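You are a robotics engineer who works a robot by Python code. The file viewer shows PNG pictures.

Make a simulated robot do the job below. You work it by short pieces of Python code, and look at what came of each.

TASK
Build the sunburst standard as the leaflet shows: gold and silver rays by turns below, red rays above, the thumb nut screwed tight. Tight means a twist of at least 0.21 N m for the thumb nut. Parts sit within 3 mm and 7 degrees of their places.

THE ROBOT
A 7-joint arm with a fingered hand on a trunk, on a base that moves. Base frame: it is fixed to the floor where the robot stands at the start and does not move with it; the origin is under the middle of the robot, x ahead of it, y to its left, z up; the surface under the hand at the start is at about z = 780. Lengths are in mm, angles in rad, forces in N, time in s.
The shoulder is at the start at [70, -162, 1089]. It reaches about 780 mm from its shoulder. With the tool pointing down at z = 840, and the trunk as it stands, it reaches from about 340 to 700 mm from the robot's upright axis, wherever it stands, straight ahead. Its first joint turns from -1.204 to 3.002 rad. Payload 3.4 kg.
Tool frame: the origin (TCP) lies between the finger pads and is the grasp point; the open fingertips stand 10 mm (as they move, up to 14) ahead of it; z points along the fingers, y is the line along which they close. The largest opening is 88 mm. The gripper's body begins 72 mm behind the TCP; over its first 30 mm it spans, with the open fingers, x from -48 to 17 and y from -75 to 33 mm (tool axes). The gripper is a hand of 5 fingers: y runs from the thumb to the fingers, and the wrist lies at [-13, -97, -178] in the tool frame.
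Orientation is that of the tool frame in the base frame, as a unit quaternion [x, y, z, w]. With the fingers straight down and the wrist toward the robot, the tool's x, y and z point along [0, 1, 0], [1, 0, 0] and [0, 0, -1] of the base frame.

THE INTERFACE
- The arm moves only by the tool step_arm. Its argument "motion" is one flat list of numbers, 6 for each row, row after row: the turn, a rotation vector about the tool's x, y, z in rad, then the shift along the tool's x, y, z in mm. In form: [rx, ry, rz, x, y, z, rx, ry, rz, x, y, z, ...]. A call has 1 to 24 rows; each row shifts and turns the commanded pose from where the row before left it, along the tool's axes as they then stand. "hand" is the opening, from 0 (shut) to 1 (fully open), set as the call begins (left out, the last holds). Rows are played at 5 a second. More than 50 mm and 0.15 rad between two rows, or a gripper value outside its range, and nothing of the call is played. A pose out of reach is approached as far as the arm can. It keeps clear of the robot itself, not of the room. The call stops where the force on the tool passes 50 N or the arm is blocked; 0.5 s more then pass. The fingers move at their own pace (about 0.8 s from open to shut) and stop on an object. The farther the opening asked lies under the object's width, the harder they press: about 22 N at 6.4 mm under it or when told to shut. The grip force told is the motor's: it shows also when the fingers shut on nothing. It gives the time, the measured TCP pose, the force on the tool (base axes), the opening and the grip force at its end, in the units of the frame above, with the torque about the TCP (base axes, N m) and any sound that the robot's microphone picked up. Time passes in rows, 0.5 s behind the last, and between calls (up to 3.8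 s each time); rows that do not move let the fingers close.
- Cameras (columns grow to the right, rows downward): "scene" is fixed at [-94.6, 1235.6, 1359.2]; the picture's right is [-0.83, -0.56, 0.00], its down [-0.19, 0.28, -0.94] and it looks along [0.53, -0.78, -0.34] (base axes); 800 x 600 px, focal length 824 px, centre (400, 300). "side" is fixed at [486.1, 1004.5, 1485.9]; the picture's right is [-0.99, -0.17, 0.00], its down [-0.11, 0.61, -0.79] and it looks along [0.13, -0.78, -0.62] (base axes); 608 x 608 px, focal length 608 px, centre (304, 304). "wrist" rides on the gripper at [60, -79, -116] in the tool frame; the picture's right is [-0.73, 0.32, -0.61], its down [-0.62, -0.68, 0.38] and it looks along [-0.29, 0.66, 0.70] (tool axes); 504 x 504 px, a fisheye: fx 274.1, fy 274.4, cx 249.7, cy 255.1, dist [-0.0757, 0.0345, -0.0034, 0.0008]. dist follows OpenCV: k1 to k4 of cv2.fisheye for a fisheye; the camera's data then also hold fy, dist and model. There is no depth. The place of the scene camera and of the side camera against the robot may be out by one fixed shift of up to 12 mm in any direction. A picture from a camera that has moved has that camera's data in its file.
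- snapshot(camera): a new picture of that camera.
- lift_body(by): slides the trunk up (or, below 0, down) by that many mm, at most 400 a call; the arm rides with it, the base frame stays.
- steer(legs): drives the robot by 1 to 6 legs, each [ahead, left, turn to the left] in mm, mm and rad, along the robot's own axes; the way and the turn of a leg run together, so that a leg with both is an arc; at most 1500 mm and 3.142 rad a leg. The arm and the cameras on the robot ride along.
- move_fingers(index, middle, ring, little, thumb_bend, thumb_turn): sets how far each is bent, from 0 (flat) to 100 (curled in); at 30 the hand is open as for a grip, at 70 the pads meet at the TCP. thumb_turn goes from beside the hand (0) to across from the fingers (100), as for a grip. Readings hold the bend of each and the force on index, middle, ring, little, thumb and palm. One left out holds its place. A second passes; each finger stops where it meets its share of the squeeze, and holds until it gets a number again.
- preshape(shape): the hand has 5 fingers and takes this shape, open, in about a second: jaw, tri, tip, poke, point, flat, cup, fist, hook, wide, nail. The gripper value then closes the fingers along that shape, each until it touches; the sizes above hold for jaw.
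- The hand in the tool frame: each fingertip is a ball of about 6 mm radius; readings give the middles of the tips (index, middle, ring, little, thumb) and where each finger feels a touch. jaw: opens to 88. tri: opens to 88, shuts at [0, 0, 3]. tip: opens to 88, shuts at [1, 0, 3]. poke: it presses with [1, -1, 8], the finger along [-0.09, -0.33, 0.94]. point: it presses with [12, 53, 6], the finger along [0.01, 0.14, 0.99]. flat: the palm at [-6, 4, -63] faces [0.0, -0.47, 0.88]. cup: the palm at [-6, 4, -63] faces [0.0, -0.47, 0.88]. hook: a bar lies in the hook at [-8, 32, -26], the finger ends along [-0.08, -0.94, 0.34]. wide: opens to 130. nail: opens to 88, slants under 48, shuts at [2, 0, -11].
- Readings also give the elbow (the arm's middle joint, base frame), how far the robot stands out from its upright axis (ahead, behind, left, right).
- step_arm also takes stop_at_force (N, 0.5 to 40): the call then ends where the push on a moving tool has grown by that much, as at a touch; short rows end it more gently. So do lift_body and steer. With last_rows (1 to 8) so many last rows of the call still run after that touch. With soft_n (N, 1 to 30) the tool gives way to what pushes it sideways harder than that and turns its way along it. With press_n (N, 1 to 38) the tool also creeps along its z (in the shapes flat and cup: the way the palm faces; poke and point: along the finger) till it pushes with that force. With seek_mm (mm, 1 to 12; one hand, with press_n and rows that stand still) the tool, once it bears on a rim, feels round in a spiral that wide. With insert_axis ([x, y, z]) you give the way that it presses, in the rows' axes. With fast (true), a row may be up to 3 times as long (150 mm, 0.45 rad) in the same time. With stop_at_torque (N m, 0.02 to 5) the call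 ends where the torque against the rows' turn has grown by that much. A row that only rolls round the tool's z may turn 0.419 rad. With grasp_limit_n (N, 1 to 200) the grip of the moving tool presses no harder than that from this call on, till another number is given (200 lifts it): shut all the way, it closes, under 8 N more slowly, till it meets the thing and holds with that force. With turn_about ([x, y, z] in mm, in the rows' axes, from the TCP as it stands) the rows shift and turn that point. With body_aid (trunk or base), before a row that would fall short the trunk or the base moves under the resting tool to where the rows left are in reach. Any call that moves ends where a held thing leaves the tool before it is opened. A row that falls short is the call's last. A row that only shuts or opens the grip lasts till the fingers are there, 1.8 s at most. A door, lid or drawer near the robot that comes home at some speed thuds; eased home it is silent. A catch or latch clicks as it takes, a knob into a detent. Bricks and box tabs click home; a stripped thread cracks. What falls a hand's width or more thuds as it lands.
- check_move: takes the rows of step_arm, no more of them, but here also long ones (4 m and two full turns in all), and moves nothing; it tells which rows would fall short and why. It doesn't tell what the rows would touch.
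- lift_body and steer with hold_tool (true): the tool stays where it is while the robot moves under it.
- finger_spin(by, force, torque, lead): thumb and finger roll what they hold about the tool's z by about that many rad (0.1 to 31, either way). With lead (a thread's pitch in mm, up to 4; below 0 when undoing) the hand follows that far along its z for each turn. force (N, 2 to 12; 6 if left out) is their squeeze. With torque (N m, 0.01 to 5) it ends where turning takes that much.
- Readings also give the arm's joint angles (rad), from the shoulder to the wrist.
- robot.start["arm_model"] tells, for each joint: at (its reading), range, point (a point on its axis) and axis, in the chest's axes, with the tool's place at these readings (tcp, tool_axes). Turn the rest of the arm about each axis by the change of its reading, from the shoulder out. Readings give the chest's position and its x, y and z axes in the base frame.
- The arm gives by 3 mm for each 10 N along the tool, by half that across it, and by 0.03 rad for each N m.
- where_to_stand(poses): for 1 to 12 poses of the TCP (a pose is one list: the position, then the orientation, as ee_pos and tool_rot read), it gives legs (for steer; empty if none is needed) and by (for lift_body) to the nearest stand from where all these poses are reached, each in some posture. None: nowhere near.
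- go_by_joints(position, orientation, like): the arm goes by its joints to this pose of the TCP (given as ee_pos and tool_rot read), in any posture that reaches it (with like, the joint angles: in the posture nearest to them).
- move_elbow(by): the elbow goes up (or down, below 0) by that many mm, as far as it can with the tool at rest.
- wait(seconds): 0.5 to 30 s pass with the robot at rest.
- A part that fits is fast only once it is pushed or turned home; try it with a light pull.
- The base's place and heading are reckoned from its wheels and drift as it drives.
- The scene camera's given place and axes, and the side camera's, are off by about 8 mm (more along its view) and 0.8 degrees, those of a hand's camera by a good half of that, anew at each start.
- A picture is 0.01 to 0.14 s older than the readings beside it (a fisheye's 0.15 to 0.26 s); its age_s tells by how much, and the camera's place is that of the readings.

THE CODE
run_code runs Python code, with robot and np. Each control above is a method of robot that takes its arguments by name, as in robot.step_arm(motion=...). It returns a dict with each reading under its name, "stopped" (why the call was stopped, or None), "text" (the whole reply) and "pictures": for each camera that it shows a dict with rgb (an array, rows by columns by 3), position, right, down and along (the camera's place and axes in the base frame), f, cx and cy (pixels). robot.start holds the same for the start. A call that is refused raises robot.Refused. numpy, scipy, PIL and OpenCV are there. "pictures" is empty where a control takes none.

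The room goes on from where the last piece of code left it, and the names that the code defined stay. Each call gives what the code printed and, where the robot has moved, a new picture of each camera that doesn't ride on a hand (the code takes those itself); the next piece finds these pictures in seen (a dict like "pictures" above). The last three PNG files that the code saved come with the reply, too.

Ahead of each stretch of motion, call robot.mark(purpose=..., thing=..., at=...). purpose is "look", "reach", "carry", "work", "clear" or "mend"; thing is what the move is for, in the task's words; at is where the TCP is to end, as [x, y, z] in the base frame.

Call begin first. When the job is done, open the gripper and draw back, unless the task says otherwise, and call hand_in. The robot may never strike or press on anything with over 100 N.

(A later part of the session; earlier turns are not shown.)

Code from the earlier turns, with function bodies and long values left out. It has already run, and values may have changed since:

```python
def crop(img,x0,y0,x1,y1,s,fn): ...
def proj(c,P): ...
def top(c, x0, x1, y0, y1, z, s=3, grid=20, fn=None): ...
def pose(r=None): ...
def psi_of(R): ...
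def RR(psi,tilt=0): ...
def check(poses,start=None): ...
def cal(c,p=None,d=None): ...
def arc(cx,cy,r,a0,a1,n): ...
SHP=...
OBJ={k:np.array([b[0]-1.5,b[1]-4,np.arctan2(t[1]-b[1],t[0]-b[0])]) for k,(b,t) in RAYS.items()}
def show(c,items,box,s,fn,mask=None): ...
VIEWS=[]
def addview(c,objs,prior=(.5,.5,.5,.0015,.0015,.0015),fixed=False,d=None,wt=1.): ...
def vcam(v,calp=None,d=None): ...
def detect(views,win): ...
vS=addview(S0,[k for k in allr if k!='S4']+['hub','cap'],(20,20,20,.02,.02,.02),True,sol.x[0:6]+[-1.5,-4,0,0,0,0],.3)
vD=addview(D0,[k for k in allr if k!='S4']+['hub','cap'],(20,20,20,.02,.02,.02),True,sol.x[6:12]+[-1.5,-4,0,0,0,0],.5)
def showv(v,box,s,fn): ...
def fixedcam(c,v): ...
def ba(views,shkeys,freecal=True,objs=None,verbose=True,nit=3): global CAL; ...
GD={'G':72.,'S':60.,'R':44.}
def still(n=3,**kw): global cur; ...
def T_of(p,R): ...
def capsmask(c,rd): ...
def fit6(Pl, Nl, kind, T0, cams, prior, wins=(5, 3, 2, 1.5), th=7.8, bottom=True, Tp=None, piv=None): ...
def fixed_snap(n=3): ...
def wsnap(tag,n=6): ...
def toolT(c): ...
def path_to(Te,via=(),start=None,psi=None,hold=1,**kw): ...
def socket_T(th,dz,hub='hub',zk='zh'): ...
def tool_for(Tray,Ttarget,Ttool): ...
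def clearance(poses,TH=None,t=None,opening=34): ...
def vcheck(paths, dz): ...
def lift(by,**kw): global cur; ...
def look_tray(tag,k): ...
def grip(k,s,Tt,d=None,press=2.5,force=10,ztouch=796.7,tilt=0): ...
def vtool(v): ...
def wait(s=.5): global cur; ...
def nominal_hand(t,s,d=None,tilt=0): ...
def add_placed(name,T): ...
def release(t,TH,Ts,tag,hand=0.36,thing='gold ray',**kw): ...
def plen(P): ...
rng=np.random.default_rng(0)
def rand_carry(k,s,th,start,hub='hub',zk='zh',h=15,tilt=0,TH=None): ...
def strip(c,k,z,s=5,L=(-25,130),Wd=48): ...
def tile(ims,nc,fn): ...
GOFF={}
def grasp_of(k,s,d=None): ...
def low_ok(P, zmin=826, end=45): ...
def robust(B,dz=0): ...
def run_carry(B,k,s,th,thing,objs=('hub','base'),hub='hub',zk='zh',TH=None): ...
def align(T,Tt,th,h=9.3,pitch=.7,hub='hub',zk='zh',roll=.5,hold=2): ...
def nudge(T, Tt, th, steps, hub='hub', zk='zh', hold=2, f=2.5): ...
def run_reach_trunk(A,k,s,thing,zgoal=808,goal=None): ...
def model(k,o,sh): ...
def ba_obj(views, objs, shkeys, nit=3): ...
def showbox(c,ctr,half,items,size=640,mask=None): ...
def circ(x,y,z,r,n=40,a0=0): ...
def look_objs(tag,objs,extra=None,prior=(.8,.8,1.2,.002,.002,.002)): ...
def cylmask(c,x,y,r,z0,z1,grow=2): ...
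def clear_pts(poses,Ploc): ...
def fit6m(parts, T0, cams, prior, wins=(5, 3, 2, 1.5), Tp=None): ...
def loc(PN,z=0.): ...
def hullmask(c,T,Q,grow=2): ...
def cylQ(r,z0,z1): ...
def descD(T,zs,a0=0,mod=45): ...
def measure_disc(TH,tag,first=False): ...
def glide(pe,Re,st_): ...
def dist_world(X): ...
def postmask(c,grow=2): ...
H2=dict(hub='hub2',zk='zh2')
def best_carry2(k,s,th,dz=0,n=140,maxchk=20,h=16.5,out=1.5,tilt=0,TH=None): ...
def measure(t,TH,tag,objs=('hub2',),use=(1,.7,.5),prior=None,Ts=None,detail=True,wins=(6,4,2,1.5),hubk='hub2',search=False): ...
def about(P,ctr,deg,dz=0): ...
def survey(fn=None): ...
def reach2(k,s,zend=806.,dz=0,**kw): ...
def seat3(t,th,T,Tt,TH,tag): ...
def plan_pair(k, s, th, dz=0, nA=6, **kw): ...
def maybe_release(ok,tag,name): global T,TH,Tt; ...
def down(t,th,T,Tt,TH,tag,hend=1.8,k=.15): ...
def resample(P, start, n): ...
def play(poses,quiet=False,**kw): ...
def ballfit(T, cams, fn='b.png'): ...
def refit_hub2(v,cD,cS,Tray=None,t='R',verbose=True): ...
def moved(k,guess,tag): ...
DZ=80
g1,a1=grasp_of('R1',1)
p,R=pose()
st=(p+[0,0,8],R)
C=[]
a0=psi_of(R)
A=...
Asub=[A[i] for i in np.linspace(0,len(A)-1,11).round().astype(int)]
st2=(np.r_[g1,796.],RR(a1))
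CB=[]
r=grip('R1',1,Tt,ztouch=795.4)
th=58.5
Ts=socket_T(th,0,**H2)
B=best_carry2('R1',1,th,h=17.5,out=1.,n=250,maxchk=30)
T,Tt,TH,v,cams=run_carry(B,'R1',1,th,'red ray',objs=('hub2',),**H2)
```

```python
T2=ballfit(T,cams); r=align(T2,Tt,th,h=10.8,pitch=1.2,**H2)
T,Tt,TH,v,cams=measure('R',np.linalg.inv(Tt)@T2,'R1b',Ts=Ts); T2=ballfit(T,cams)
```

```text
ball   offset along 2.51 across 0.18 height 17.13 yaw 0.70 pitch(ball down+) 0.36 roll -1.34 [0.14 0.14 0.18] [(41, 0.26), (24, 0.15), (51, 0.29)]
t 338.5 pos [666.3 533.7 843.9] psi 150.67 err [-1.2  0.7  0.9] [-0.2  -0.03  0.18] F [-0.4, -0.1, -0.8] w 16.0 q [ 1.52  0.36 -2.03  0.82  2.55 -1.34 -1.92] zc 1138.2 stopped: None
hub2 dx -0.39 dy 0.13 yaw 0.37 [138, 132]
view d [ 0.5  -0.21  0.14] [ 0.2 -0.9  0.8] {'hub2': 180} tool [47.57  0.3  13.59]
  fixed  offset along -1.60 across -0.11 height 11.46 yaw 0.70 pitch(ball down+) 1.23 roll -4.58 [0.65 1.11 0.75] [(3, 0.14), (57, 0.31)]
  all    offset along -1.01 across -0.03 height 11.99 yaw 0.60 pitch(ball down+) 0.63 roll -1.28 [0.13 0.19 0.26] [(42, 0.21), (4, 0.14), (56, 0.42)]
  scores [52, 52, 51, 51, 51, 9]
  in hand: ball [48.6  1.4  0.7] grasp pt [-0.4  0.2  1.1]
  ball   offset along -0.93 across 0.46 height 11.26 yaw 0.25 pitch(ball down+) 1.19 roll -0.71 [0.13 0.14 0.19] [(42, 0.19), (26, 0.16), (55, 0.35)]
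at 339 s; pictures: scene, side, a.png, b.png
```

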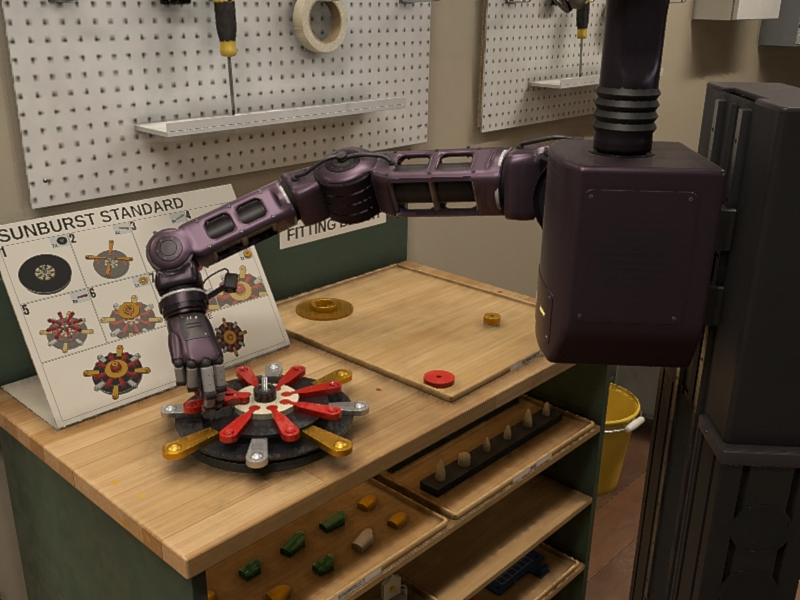

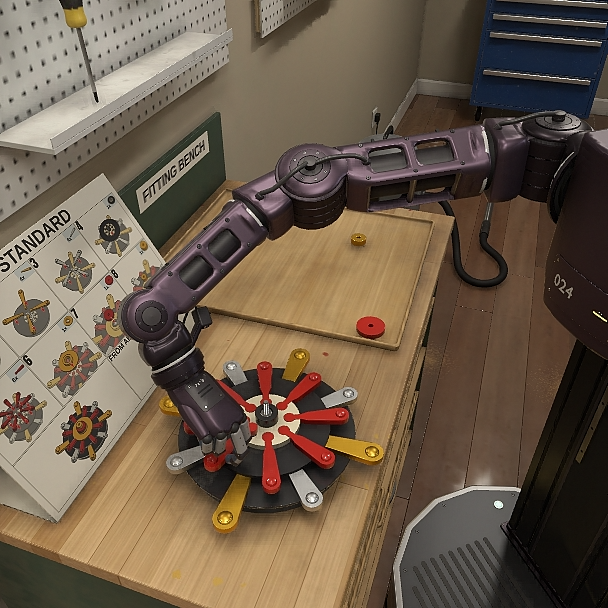

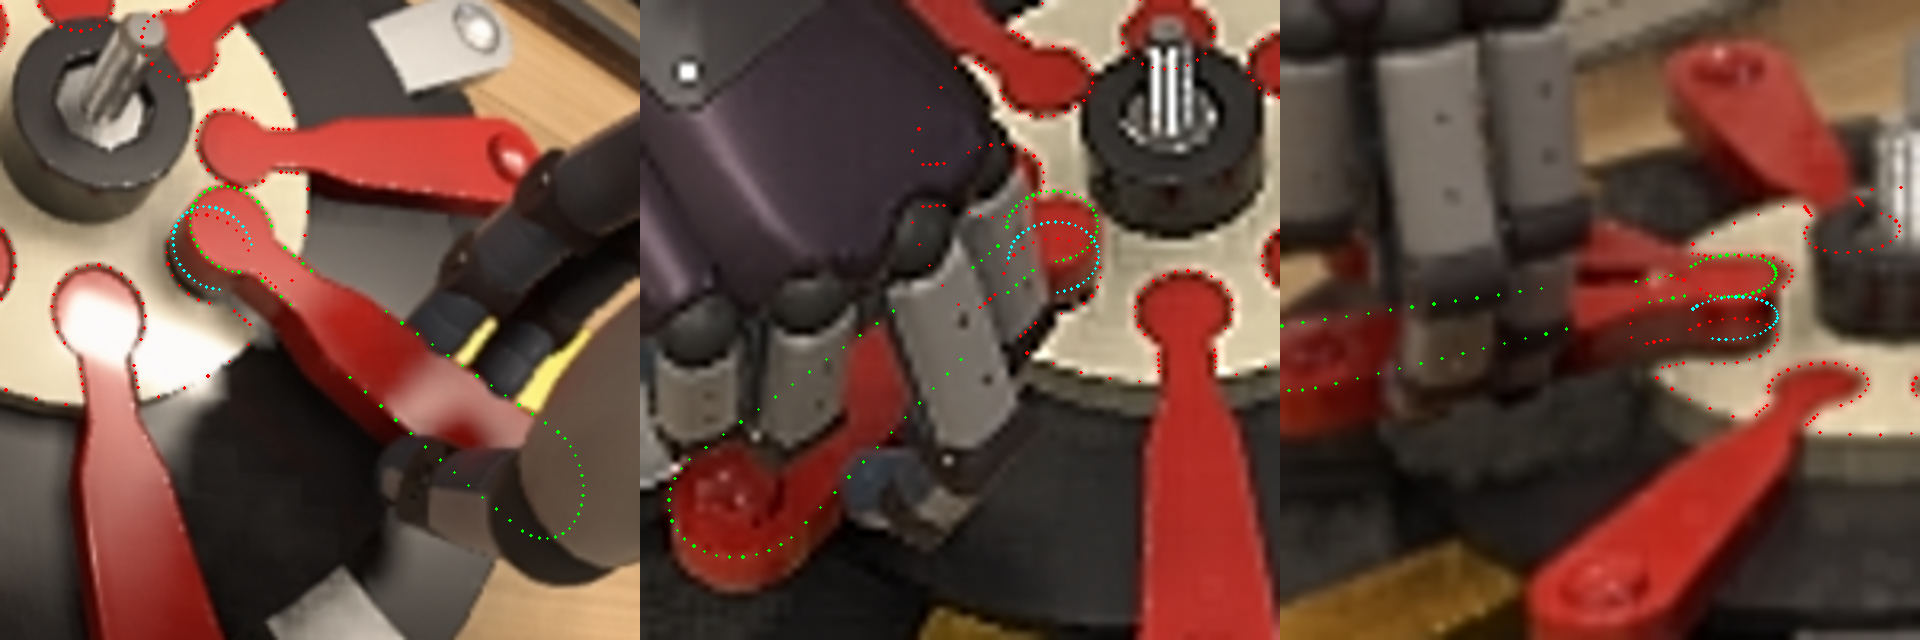

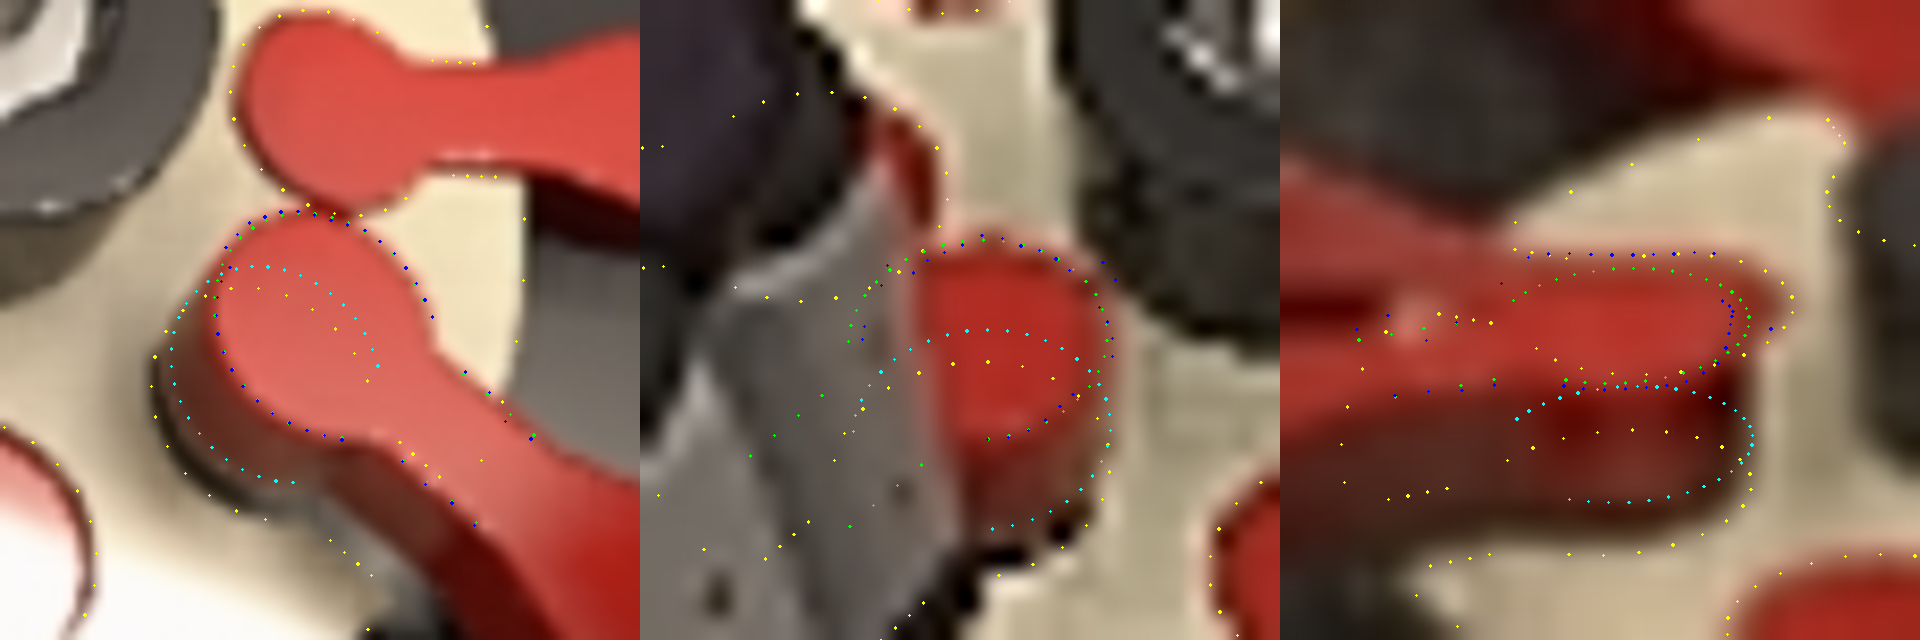

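```python
import inspect
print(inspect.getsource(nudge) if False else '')
robot.mark(purpose='carry',thing='red ray',at=[666.3,533.7,840.0])
r=nudge(T2,Tt,th,[(-.1,.1,10.4),(-.1,.1,9.2),(-.1,.1,7.3)],hold=1,**H2)
T,Tt,TH,v,cams=measure('R',TH,'R1e',Ts=Ts)
T2=ballfit(T,cams)
```

```text
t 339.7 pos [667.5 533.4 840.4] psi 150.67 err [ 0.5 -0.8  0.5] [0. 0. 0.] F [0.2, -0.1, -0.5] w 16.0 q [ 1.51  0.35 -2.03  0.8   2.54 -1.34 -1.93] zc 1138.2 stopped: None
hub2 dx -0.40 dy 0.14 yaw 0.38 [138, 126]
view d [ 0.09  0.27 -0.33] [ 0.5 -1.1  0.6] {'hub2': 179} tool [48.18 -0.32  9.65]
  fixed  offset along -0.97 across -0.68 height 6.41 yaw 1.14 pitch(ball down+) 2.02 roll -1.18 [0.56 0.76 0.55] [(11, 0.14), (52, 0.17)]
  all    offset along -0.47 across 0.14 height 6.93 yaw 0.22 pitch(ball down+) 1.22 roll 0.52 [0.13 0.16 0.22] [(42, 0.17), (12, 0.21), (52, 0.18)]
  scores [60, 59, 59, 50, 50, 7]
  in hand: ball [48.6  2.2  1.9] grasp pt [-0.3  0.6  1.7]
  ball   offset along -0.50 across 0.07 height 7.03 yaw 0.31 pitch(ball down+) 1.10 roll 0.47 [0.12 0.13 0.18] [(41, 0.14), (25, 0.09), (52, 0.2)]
at 340 s; pictures: scene, side, a.png, b.png
```

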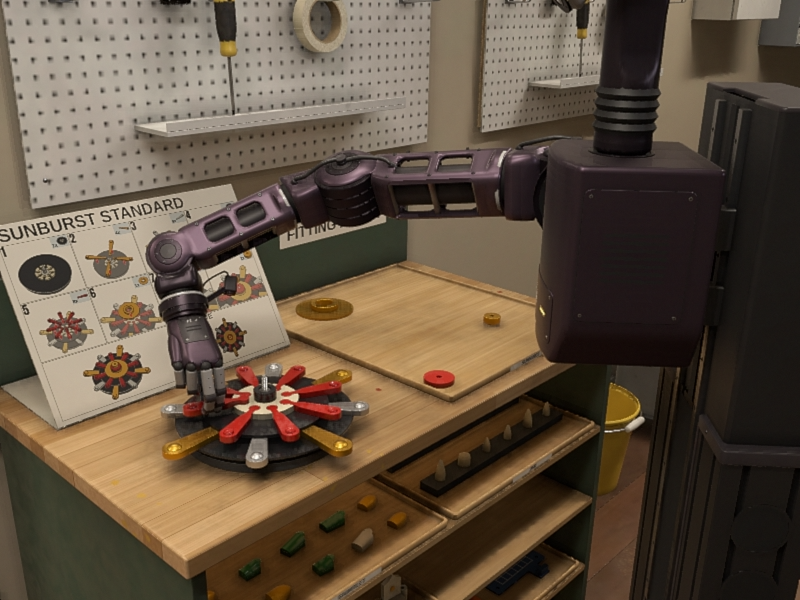

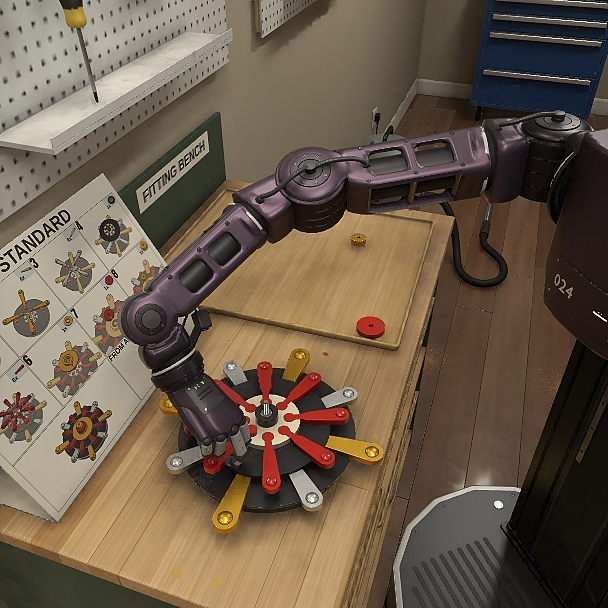

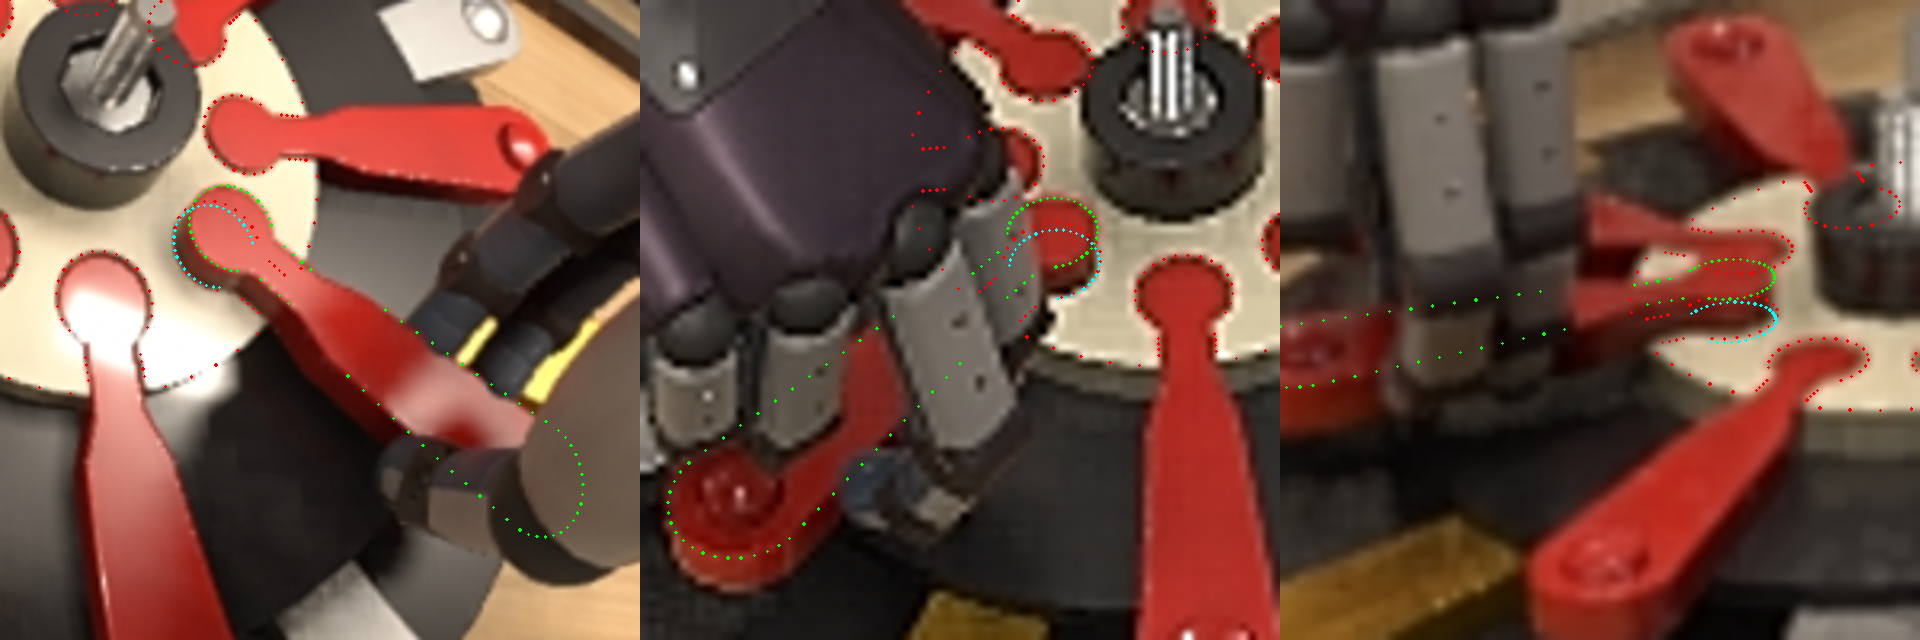

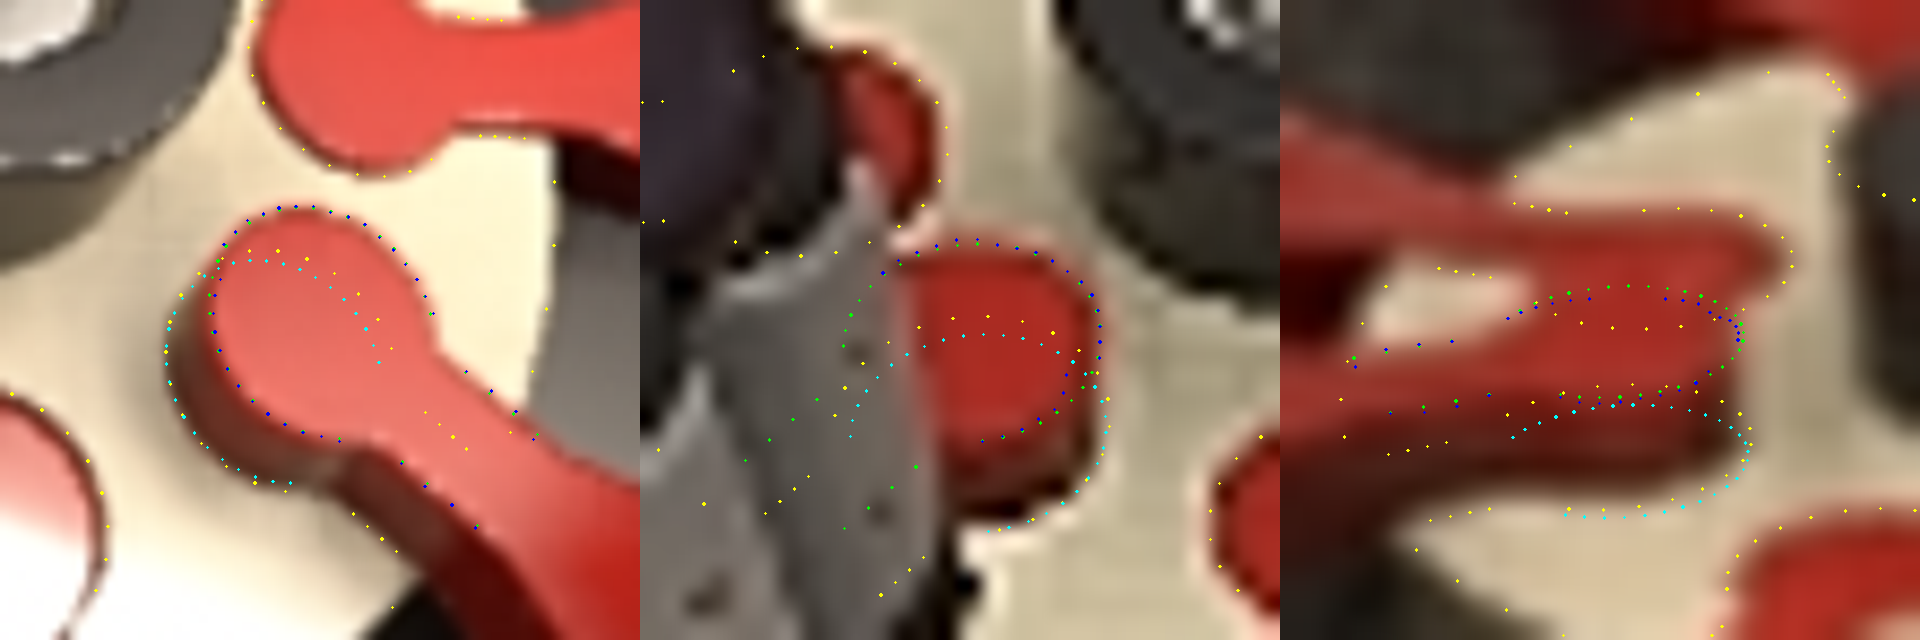

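```python
T,Tt,TH,ok=down('R',th,T2,Tt,TH,'R1f')
print(ok)
```

```text
t 340.7 pos [667.2 532.7 834. ] psi 150.16 err [-0.8 -0.9 -1.1] [ 0.13  0.11 -0.2 ] F [0.5, -0.7, -0.1] w 16.0 q [ 1.49  0.35 -2.02  0.78  2.54 -1.34 -1.93] zc 1138.2 stopped: None
[4.0, 4.4, 0.0, 0.0, 8.3, 0.0] [[7.4, 8.8, 3.1], [-7.9, 10.4, 2.8], None, None, [-1.2, -9.0, 1.7]]
hub2 dx -0.37 dy 0.12 yaw 0.34 [140, 136]
view d [1.48 0.55 0.91] [ 1.9 -0.6  4.5] {'hub2': 178} tool [48.17 -1.01  4.63]
  fixed  offset along 0.21 across 0.44 height 1.90 yaw -0.57 pitch(ball down+) 0.72 roll 0.73 [0.68 1.52 0.86] [(4, 0.03), (42, 0.12)]
  all    offset along -0.36 across -0.05 height 1.70 yaw 0.05 pitch(ball down+) 0.95 roll 1.56 [0.13 0.17 0.25] [(42, 0.18), (5, 0.05), (40, 0.16)]
  scores [54, 53, 53, 53, 53, 19]
  in hand: ball [48.5  2.4  2. ] grasp pt [-0.5  1.   2.1]
True
at 341 s; pictures: scene, side, a.png
```

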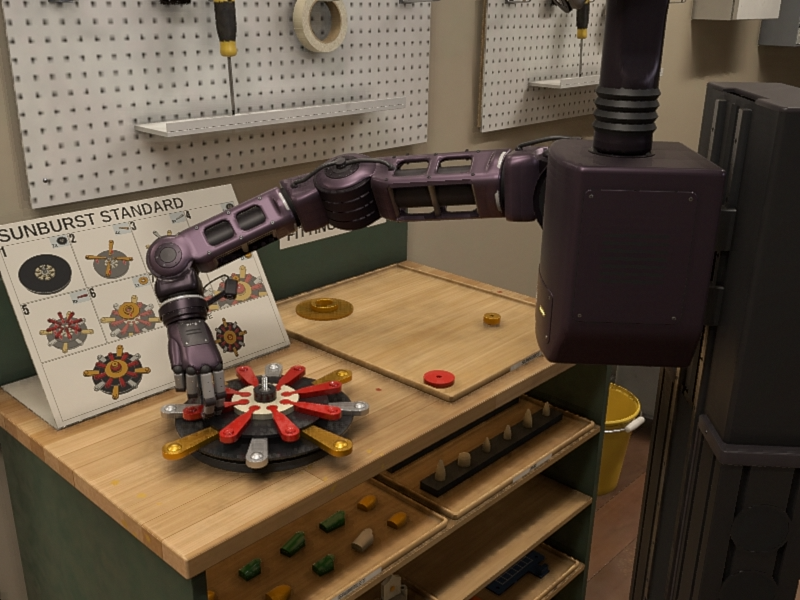

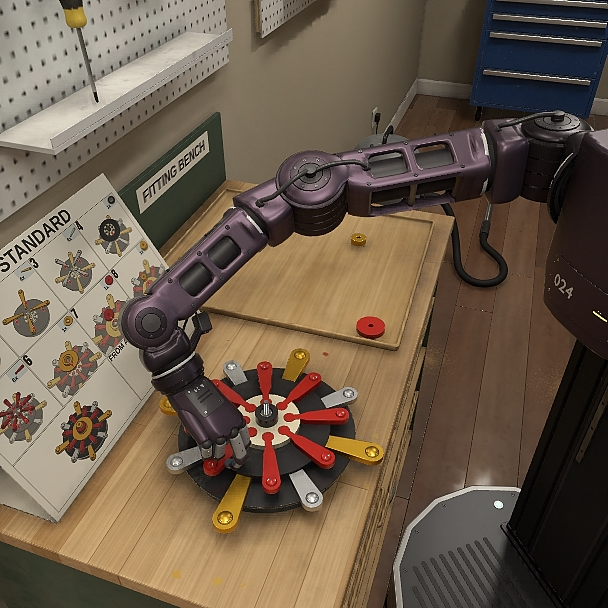

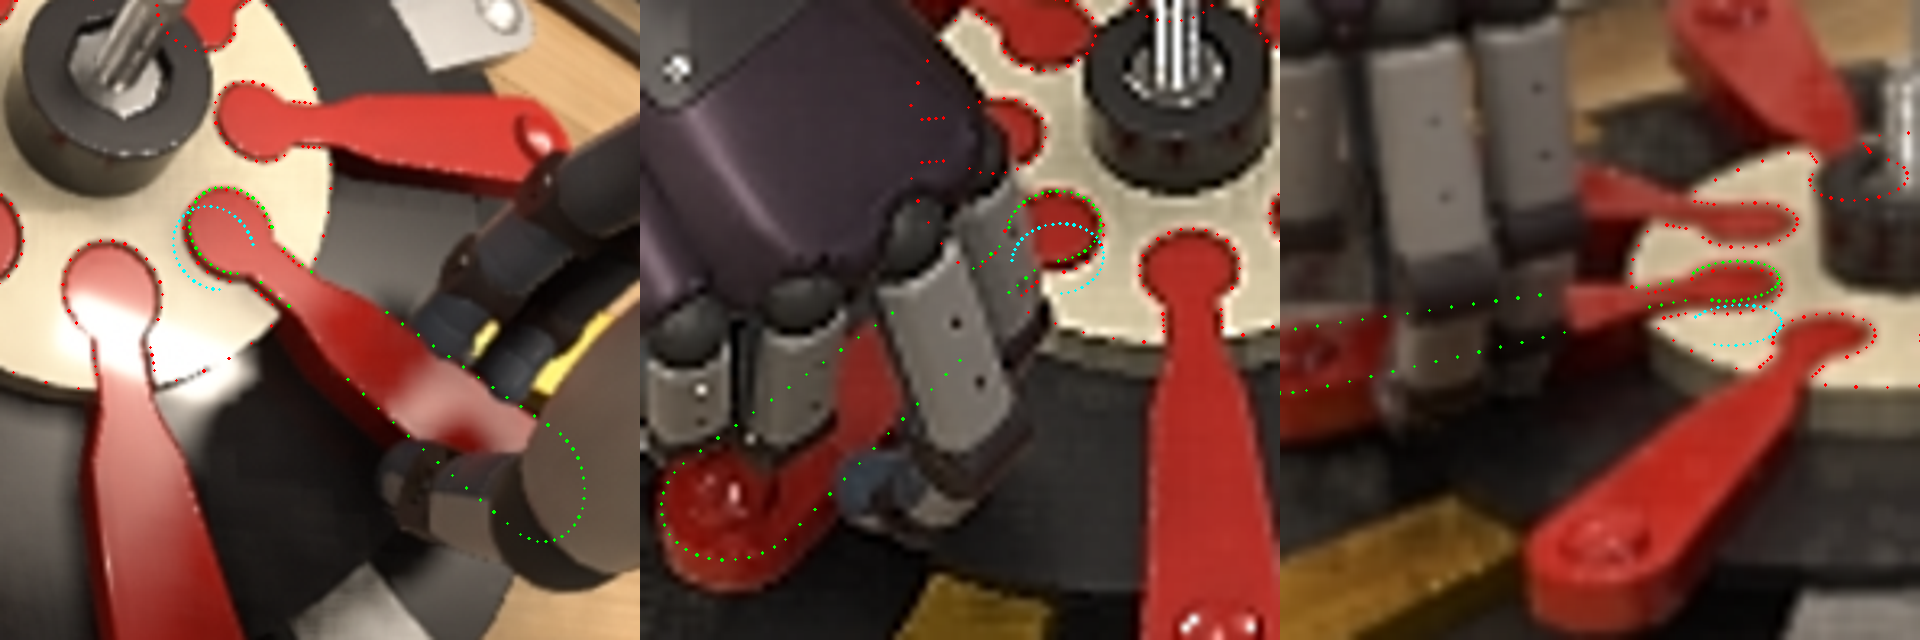

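```python
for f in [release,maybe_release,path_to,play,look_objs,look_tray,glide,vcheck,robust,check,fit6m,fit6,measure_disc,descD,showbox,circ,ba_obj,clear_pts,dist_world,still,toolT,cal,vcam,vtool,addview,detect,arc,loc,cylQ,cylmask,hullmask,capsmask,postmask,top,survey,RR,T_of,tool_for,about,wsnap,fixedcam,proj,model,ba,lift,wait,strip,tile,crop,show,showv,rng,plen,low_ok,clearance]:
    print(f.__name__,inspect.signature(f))
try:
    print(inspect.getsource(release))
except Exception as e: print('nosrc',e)
maybe_release(ok,'R1g','pR58')
```

```text
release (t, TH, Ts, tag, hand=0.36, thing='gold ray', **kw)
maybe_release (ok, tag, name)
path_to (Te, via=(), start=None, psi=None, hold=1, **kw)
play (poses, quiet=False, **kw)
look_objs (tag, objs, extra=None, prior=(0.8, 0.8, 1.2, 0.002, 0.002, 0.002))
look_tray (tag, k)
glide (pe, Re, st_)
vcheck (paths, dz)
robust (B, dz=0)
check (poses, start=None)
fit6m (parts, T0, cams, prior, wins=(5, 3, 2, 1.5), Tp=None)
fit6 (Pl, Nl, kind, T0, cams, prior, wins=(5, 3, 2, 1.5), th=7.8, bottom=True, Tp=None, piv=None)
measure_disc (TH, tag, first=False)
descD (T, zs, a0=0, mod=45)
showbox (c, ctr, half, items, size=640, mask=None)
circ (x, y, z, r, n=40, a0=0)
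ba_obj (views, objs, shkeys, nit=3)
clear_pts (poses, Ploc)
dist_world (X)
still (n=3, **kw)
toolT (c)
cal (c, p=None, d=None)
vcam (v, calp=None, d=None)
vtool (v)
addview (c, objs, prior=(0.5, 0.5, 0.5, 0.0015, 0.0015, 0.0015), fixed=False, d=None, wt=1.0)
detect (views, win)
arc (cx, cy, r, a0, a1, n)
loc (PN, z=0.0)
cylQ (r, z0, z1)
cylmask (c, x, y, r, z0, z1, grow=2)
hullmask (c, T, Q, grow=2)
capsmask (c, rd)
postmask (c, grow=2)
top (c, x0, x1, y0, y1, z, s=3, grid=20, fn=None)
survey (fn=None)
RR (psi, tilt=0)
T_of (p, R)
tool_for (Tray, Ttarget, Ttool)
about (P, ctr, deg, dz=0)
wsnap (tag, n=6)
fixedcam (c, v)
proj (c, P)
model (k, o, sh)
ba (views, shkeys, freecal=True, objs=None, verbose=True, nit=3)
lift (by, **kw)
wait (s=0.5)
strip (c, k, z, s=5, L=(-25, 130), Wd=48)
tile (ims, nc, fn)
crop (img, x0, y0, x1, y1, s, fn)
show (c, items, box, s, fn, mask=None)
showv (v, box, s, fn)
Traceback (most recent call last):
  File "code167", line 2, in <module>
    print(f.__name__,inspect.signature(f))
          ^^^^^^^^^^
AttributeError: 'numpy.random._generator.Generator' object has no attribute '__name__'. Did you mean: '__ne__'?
at 341 s; pictures: none, as the robot has not moved
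```

```python
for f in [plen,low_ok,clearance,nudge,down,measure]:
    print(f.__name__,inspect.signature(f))
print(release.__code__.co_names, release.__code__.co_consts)
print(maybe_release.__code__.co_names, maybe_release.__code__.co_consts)
maybe_release(ok,'R1g','pR58')
```

```text
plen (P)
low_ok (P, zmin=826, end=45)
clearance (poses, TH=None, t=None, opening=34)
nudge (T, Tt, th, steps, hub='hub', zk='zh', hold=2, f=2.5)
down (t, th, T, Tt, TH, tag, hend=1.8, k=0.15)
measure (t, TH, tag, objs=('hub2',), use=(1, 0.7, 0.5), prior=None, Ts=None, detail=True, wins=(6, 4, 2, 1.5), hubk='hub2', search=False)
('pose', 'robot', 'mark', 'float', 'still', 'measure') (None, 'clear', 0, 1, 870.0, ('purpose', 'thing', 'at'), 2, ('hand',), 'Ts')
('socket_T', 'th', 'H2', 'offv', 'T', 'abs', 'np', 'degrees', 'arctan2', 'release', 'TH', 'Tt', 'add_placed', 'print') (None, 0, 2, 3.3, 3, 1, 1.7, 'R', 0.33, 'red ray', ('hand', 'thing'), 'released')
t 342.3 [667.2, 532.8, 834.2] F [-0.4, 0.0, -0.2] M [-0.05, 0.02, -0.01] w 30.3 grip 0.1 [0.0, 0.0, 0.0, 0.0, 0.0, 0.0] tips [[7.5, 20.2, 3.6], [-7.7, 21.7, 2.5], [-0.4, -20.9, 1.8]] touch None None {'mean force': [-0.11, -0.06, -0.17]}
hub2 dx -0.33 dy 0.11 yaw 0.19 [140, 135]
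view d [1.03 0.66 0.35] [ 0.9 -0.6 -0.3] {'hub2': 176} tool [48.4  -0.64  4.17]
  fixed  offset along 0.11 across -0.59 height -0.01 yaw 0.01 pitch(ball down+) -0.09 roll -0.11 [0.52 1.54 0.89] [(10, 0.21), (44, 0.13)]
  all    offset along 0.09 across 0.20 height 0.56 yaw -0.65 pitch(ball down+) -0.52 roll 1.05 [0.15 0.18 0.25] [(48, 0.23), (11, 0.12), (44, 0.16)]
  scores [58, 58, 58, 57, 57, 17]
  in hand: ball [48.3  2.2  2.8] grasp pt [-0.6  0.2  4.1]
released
at 342 s; pictures: scene, side, a.png
```

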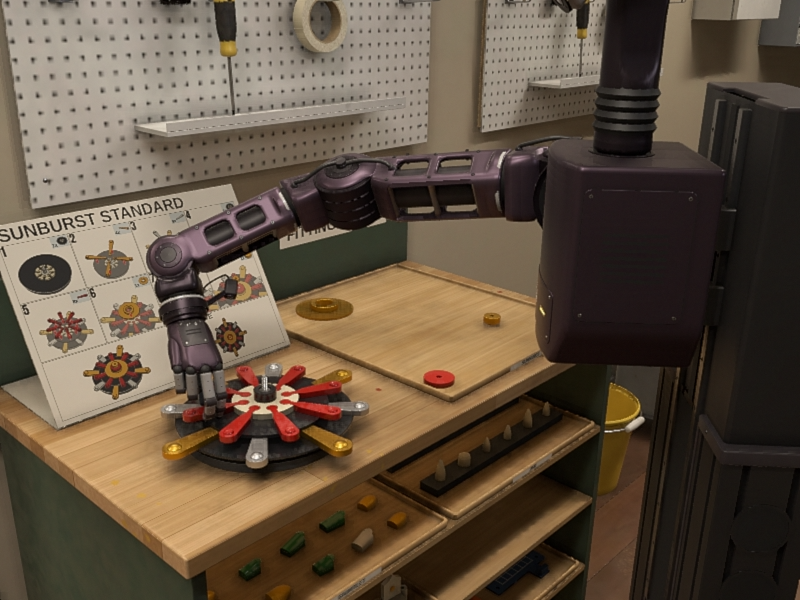

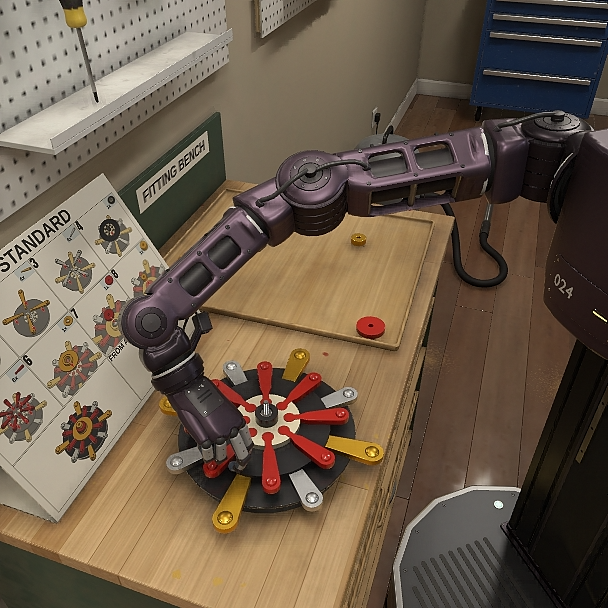

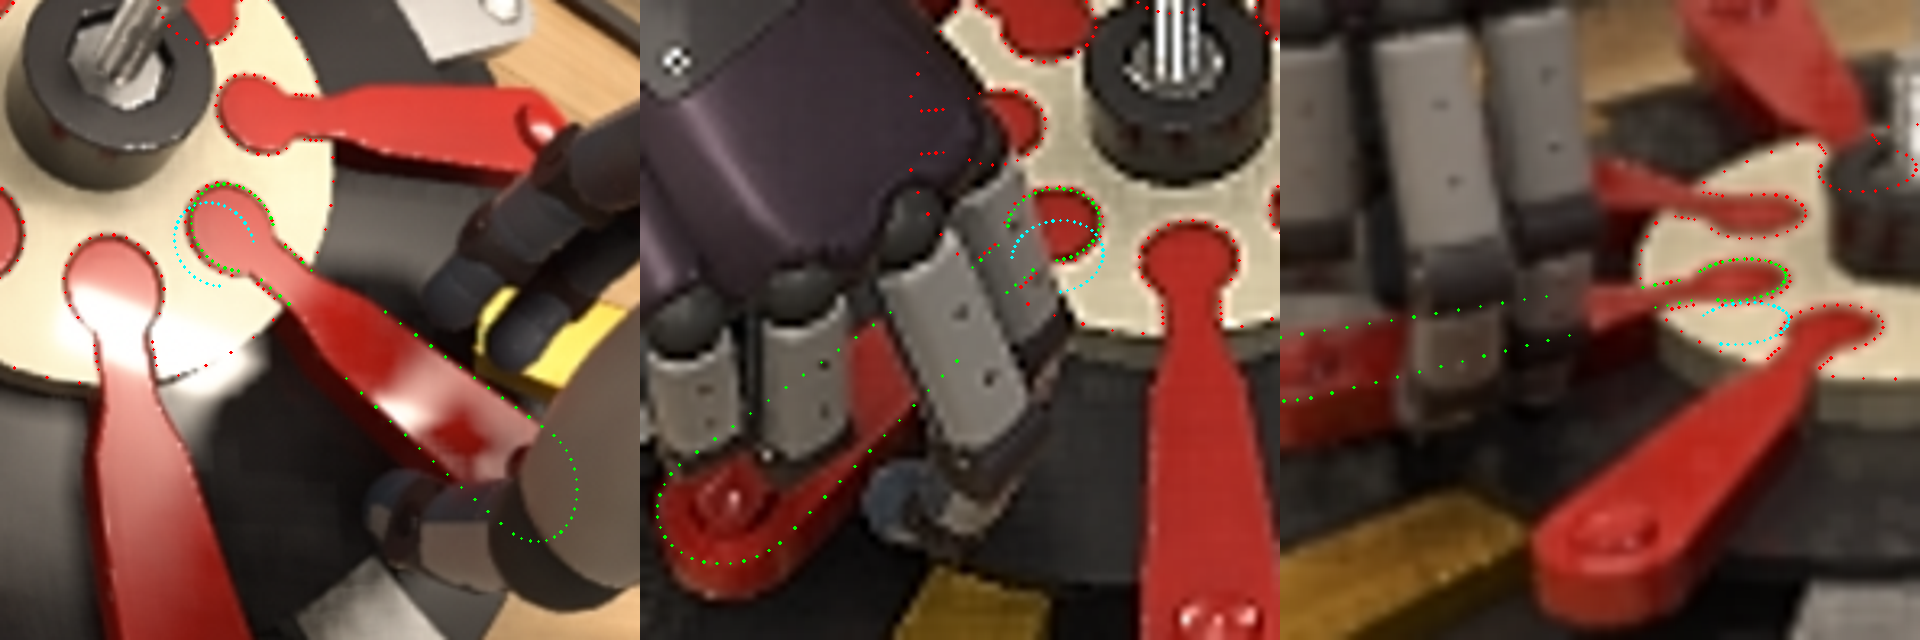

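```python
print(type(VIEWS), len(VIEWS))
v0=list(VIEWS.values())[0] if isinstance(VIEWS,dict) else VIEWS[0]
print({k:(type(x).__name__, getattr(x,'shape',None)) for k,x in v0.items()})
print({k:(type(x).__name__, getattr(x,'shape',None)) for k,x in v0['c'].items()} if 'c' in v0 else None)
print(OBJ.keys()); print(OBJ['cap'],OBJ['hub2']); print(SHP)
rc=np.array([835,57,800.])
L=[]
for i,v in enumerate(VIEWS):
    c=vcam(v)
    d=np.linalg.norm(c['position']-rc) if 'position' in c else None
    uv=proj(c,rc[None])[0]
    L.append((d,i,v['c'].get('tag'),uv.round(0)))
for l in sorted(L,key=lambda x:x[0])[:15]: print(l)
```

```text
<class 'list'> 125
{'c': ('dict', None), 'objs': ('list', None), 'prior': ('ndarray', (6,)), 'fixed': ('bool', None), 'd': ('ndarray', (6,)), 'wt': ('float', None), 'mask': ('NoneType', None), 'm': ('dict', None)}
{'position': ('ndarray', (3,)), 'right': ('ndarray', (3,)), 'down': ('ndarray', (3,)), 'along': ('ndarray', (3,)), 'f': ('float', None), 'cx': ('float', None), 'cy': ('float', None), 'age_s': ('float', None), 'rgb': ('ndarray', (600, 800, 3)), 'tag': ('str', None)}
dict_keys(['G1', 'G2', 'G3', 'G4', 'S1', 'S2', 'S3', 'S4', 'R1', 'R2', 'R3', 'R4', 'R5', 'R6', 'R7', 'R8', 'hub', 'cap', 'base', 'pG261', 'pG351', 'pG171', 'pG81', 'pS126', 'pS216', 'pS306', 'S4o', 'pS36', 'hub2t', 'plate2t', 'hub2', 'plate2', 'pR13', 'pR328', 'pR283', 'pR193', 'pR148', 'pR103', 'R8o', 'pR238', 'pR58'])
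[496.63115584 203.59111533   0.00357217] [626.32746882 466.19718723   0.23604667]
{'rb': 7.5659685526083535, 'wn': 3.993732214212319, 'w26': 7.295672696652442, 'LG': 118.65651419466354, 'rG': 15.372102526678779, 'LS': 100.37651834395518, 'rS': 13.352531455121829, 'LR': 71.91184254014277, 'rR': 11.510973601975977, 'Rs': 30.98936300440558, 'rs': 8.18427563440127, 'ws': 4.6988130546994755, 'Ro': 46.08407848520134, 'Rb': 123.36233119403443, 'zt': 794.2974207875973, 'th': 8.0, 'zh': 816.332862892868, 'zb': 807.6625118569908, 'Rcap': 24.87935547468542, 'zcap': 794.3960030696608, 'zh2t': 799.3661915044718, 'Rp': 88.21458762975512, 'zp2t': 790.4852624031454, 'zh2': 830.432862892868, 'zp2': 821.532862892868, 'dz2': 13.800000000000022}
(np.float64(169.8257194640429), 27, 'atG2', array([-79., 195.]))
(np.float64(179.50064938637718), 54, 'atS4', array([271., 502.]))
(np.float64(206.3474148203984), 60, 'gripDisc', array([ 63., 108.]))
(np.float64(221.01610756256878), 59, 'atDisc', array([ 60., 127.]))
(np.float64(226.06175992727117), 52, 'atS4', array([331., 389.]))
(np.float64(230.97515944812417), 90, 'atR6', array([122., 670.]))
(np.float64(258.85611361412947), 42, 'atS1', array([360., 456.]))
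(np.float64(263.11607627175187), 8, 'gripG1', array([360., 511.]))
(np.float64(263.3770436753015), 108, 'dragR8', array([-284.,  330.]))
(np.float64(263.6208231518244), 7, 'touchG1', array([360., 511.]))
(np.float64(264.16050607120496), 53, 'dragS4', array([344., 274.]))
(np.float64(265.144674431616), 5, 'atG1', array([355., 508.]))
(np.float64(275.81366619225884), 109, 'atR8b', array([-325.,  386.]))
(np.float64(278.0225041846805), 107, 'atR8', array([-287.,  361.]))
(np.float64(282.1765282913386), 6, 'liftG1', array([325., 503.]))
at 342 s; pictures: none, as the robot has not moved
```

```python
Dn,Sn=fixed_snap()
cD=fixedcam(Dn,vD); cS=fixedcam(Sn,vS)
def ringitems(x,y,zf=790,zt=804,Rf=55,Ro=25,Ri=15.7):
    return [(circ(x,y,zf,Rf,60),(0,255,0)),(circ(x,y,zt,Ro,40),(255,0,0)),(circ(x,y,zt,Ri,30),(0,255,255)),(circ(x,y,zf,Ro,40),(0,0,255))]
cams_r=[vcam(VIEWS[i]) for i in (59,60,52,53)]+[cD,cS]
ims=[showbox(c,np.array([835,57,795.]),70,ringitems(835,57),size=640) for c in cams_r]
tile(ims,3,'a.png')
```

```text
at 342 s; pictures: a.png
```

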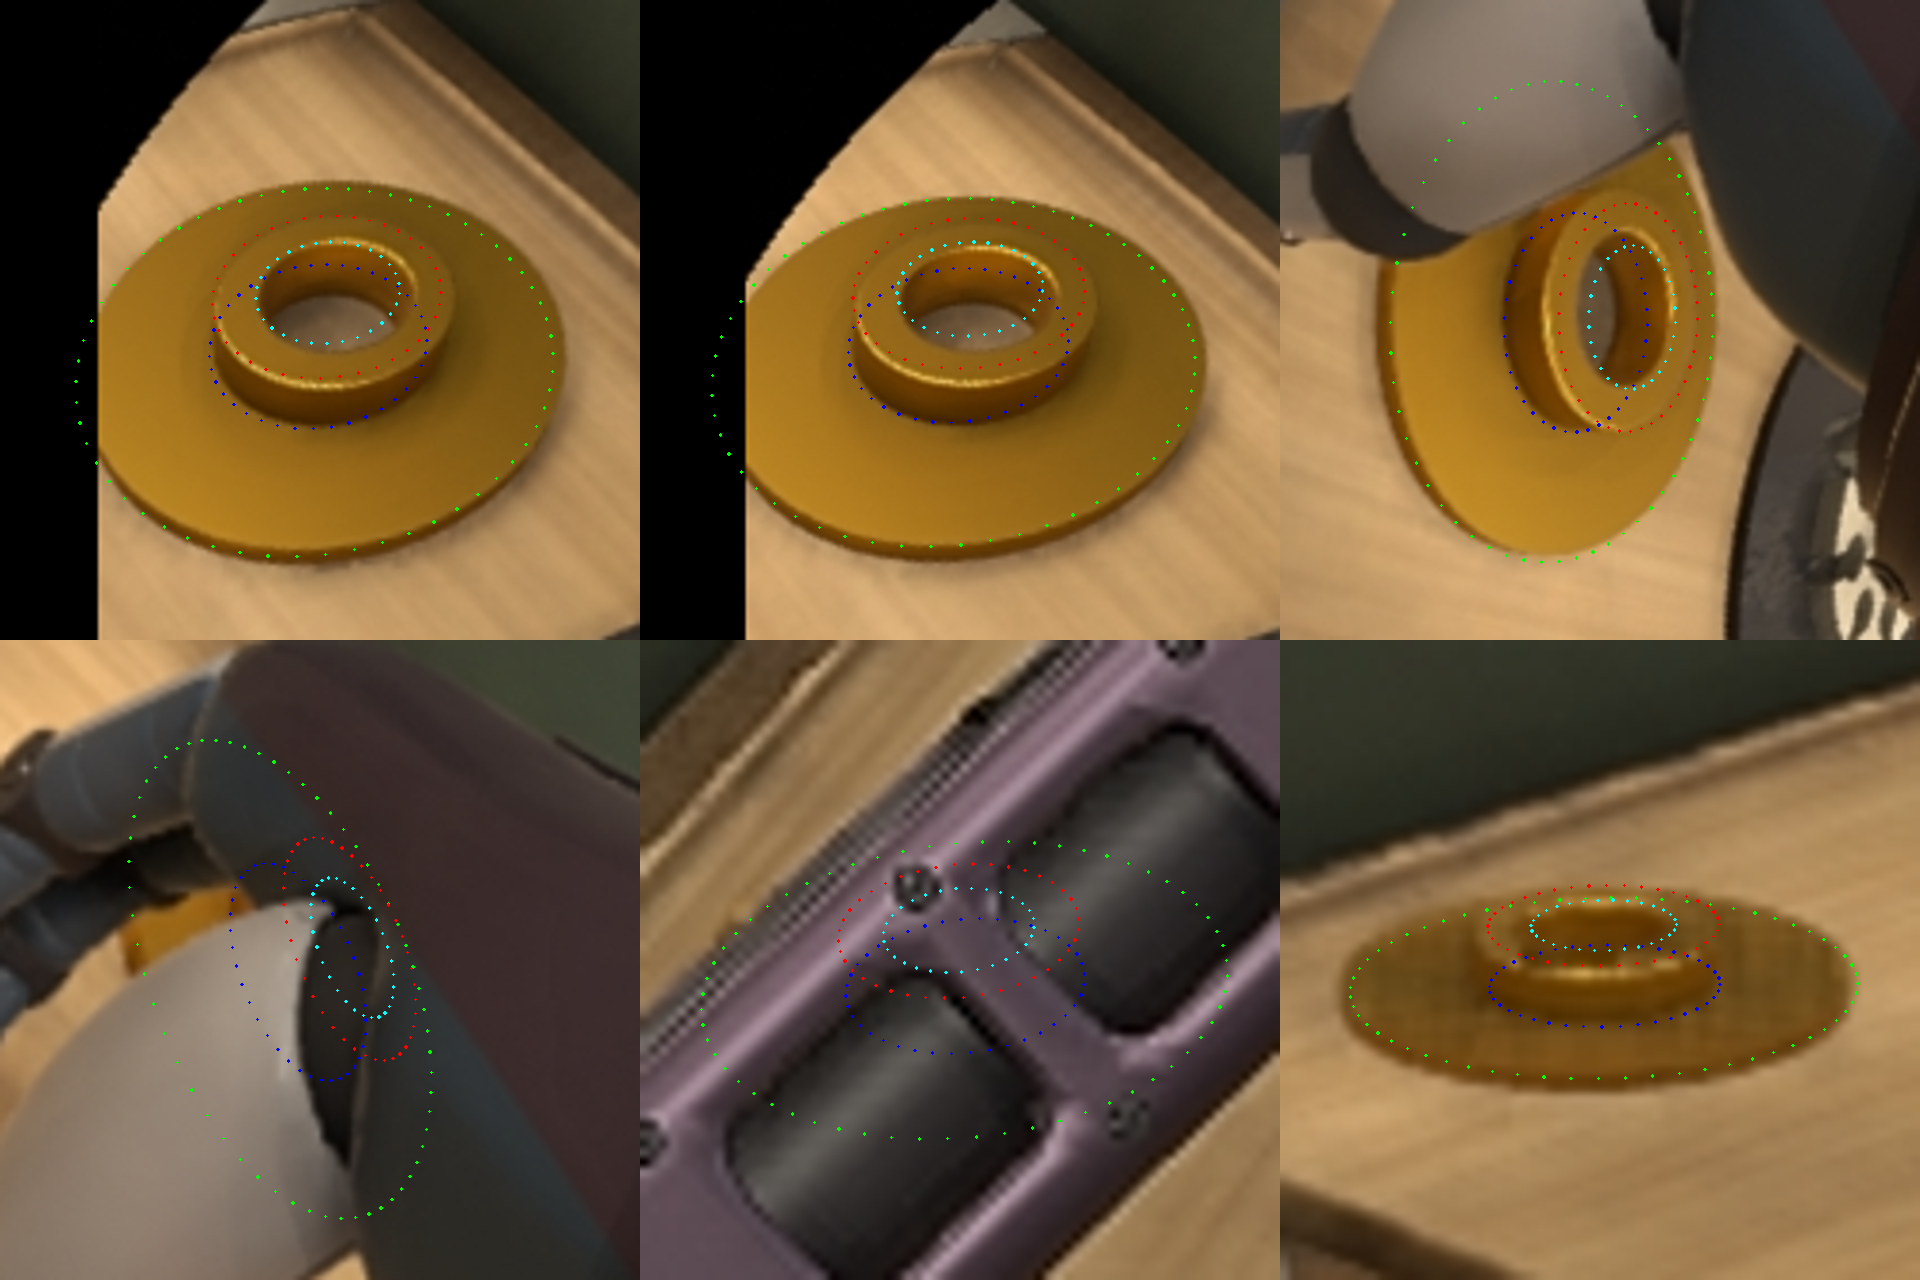

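```python
import cv2
from scipy.ndimage import map_coordinates, gaussian_filter
from scipy.optimize import least_squares
def edge_search(img,uv,nrm,win,sign=0,step=0.25):
    # img: 2D float; returns offset along nrm and strength
    s=np.arange(-win-1,win+1+1e-6,step)
    X=uv[:,None,:]+s[None,:,None]*nrm[:,None,:]
    tang=np.stack([-nrm[:,1],nrm[:,0]],1)
    pr=0
    for t in (-0.7,0,0.7):
        Y=X+t*tang[:,None,:]
        pr=pr+map_coordinates(img,[Y[...,1],Y[...,0]],order=1,mode='nearest')/3
    k=int(round(0.5/step))
    g=(pr[:,2*k:]-pr[:,:-2*k]); ss=s[k:-k]
    g=gaussian_filter(g,(0,1.2))
    G=np.abs(g) if sign==0 else g*sign
    G=np.where(np.abs(ss)[None]<=win,G,-1e9)
    j=G.argmax(1); idx=np.arange(len(j))
    j=np.clip(j,1,G.shape[1]-2)
    G0=np.abs(g) if sign==0 else g*sign
    a,b,c_=G0[idx,j-1],G0[idx,j],G0[idx,j+1]
    den=a-2*b+c_; dj=np.where(den<-1e-9,0.5*(a-c_)/np.where(den<-1e-9,den,-1),0)
    ok=(b>=a)&(b>=c_)
    return ss[j]+np.clip(dj,-1,1)*step, np.where(ok,b,0)
# check pixel convention of proj/ pictures: same as before
def raw(c,ctr,half,size=900):
    return showbox(c,ctr,half,[],size=size)
ims=[raw(cams_r[0],np.array([837,57,798.]),36),raw(cams_r[2],np.array([837,57,798.]),36)]
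tile(ims,2,'a.png')
print(type(ims[0]))
for i in (59,60,52): print(VIEWS[i]['d'],VIEWS[i]['objs'])
```

```text
<class 'PIL.Image.Image'>
[-0.51276761  0.12482001 -0.74043762 -0.000105    0.0009066   0.00128784] ['hub2t']
[-0.0355488  -0.10260193 -1.45653105  0.00003002  0.00042537  0.00075316] ['hub2t']
[ 0.01663741  0.13850916 -0.45782296  0.00020401  0.0001665   0.00022126] ['S4o', 'R6']
at 342 s; pictures: a.png
```

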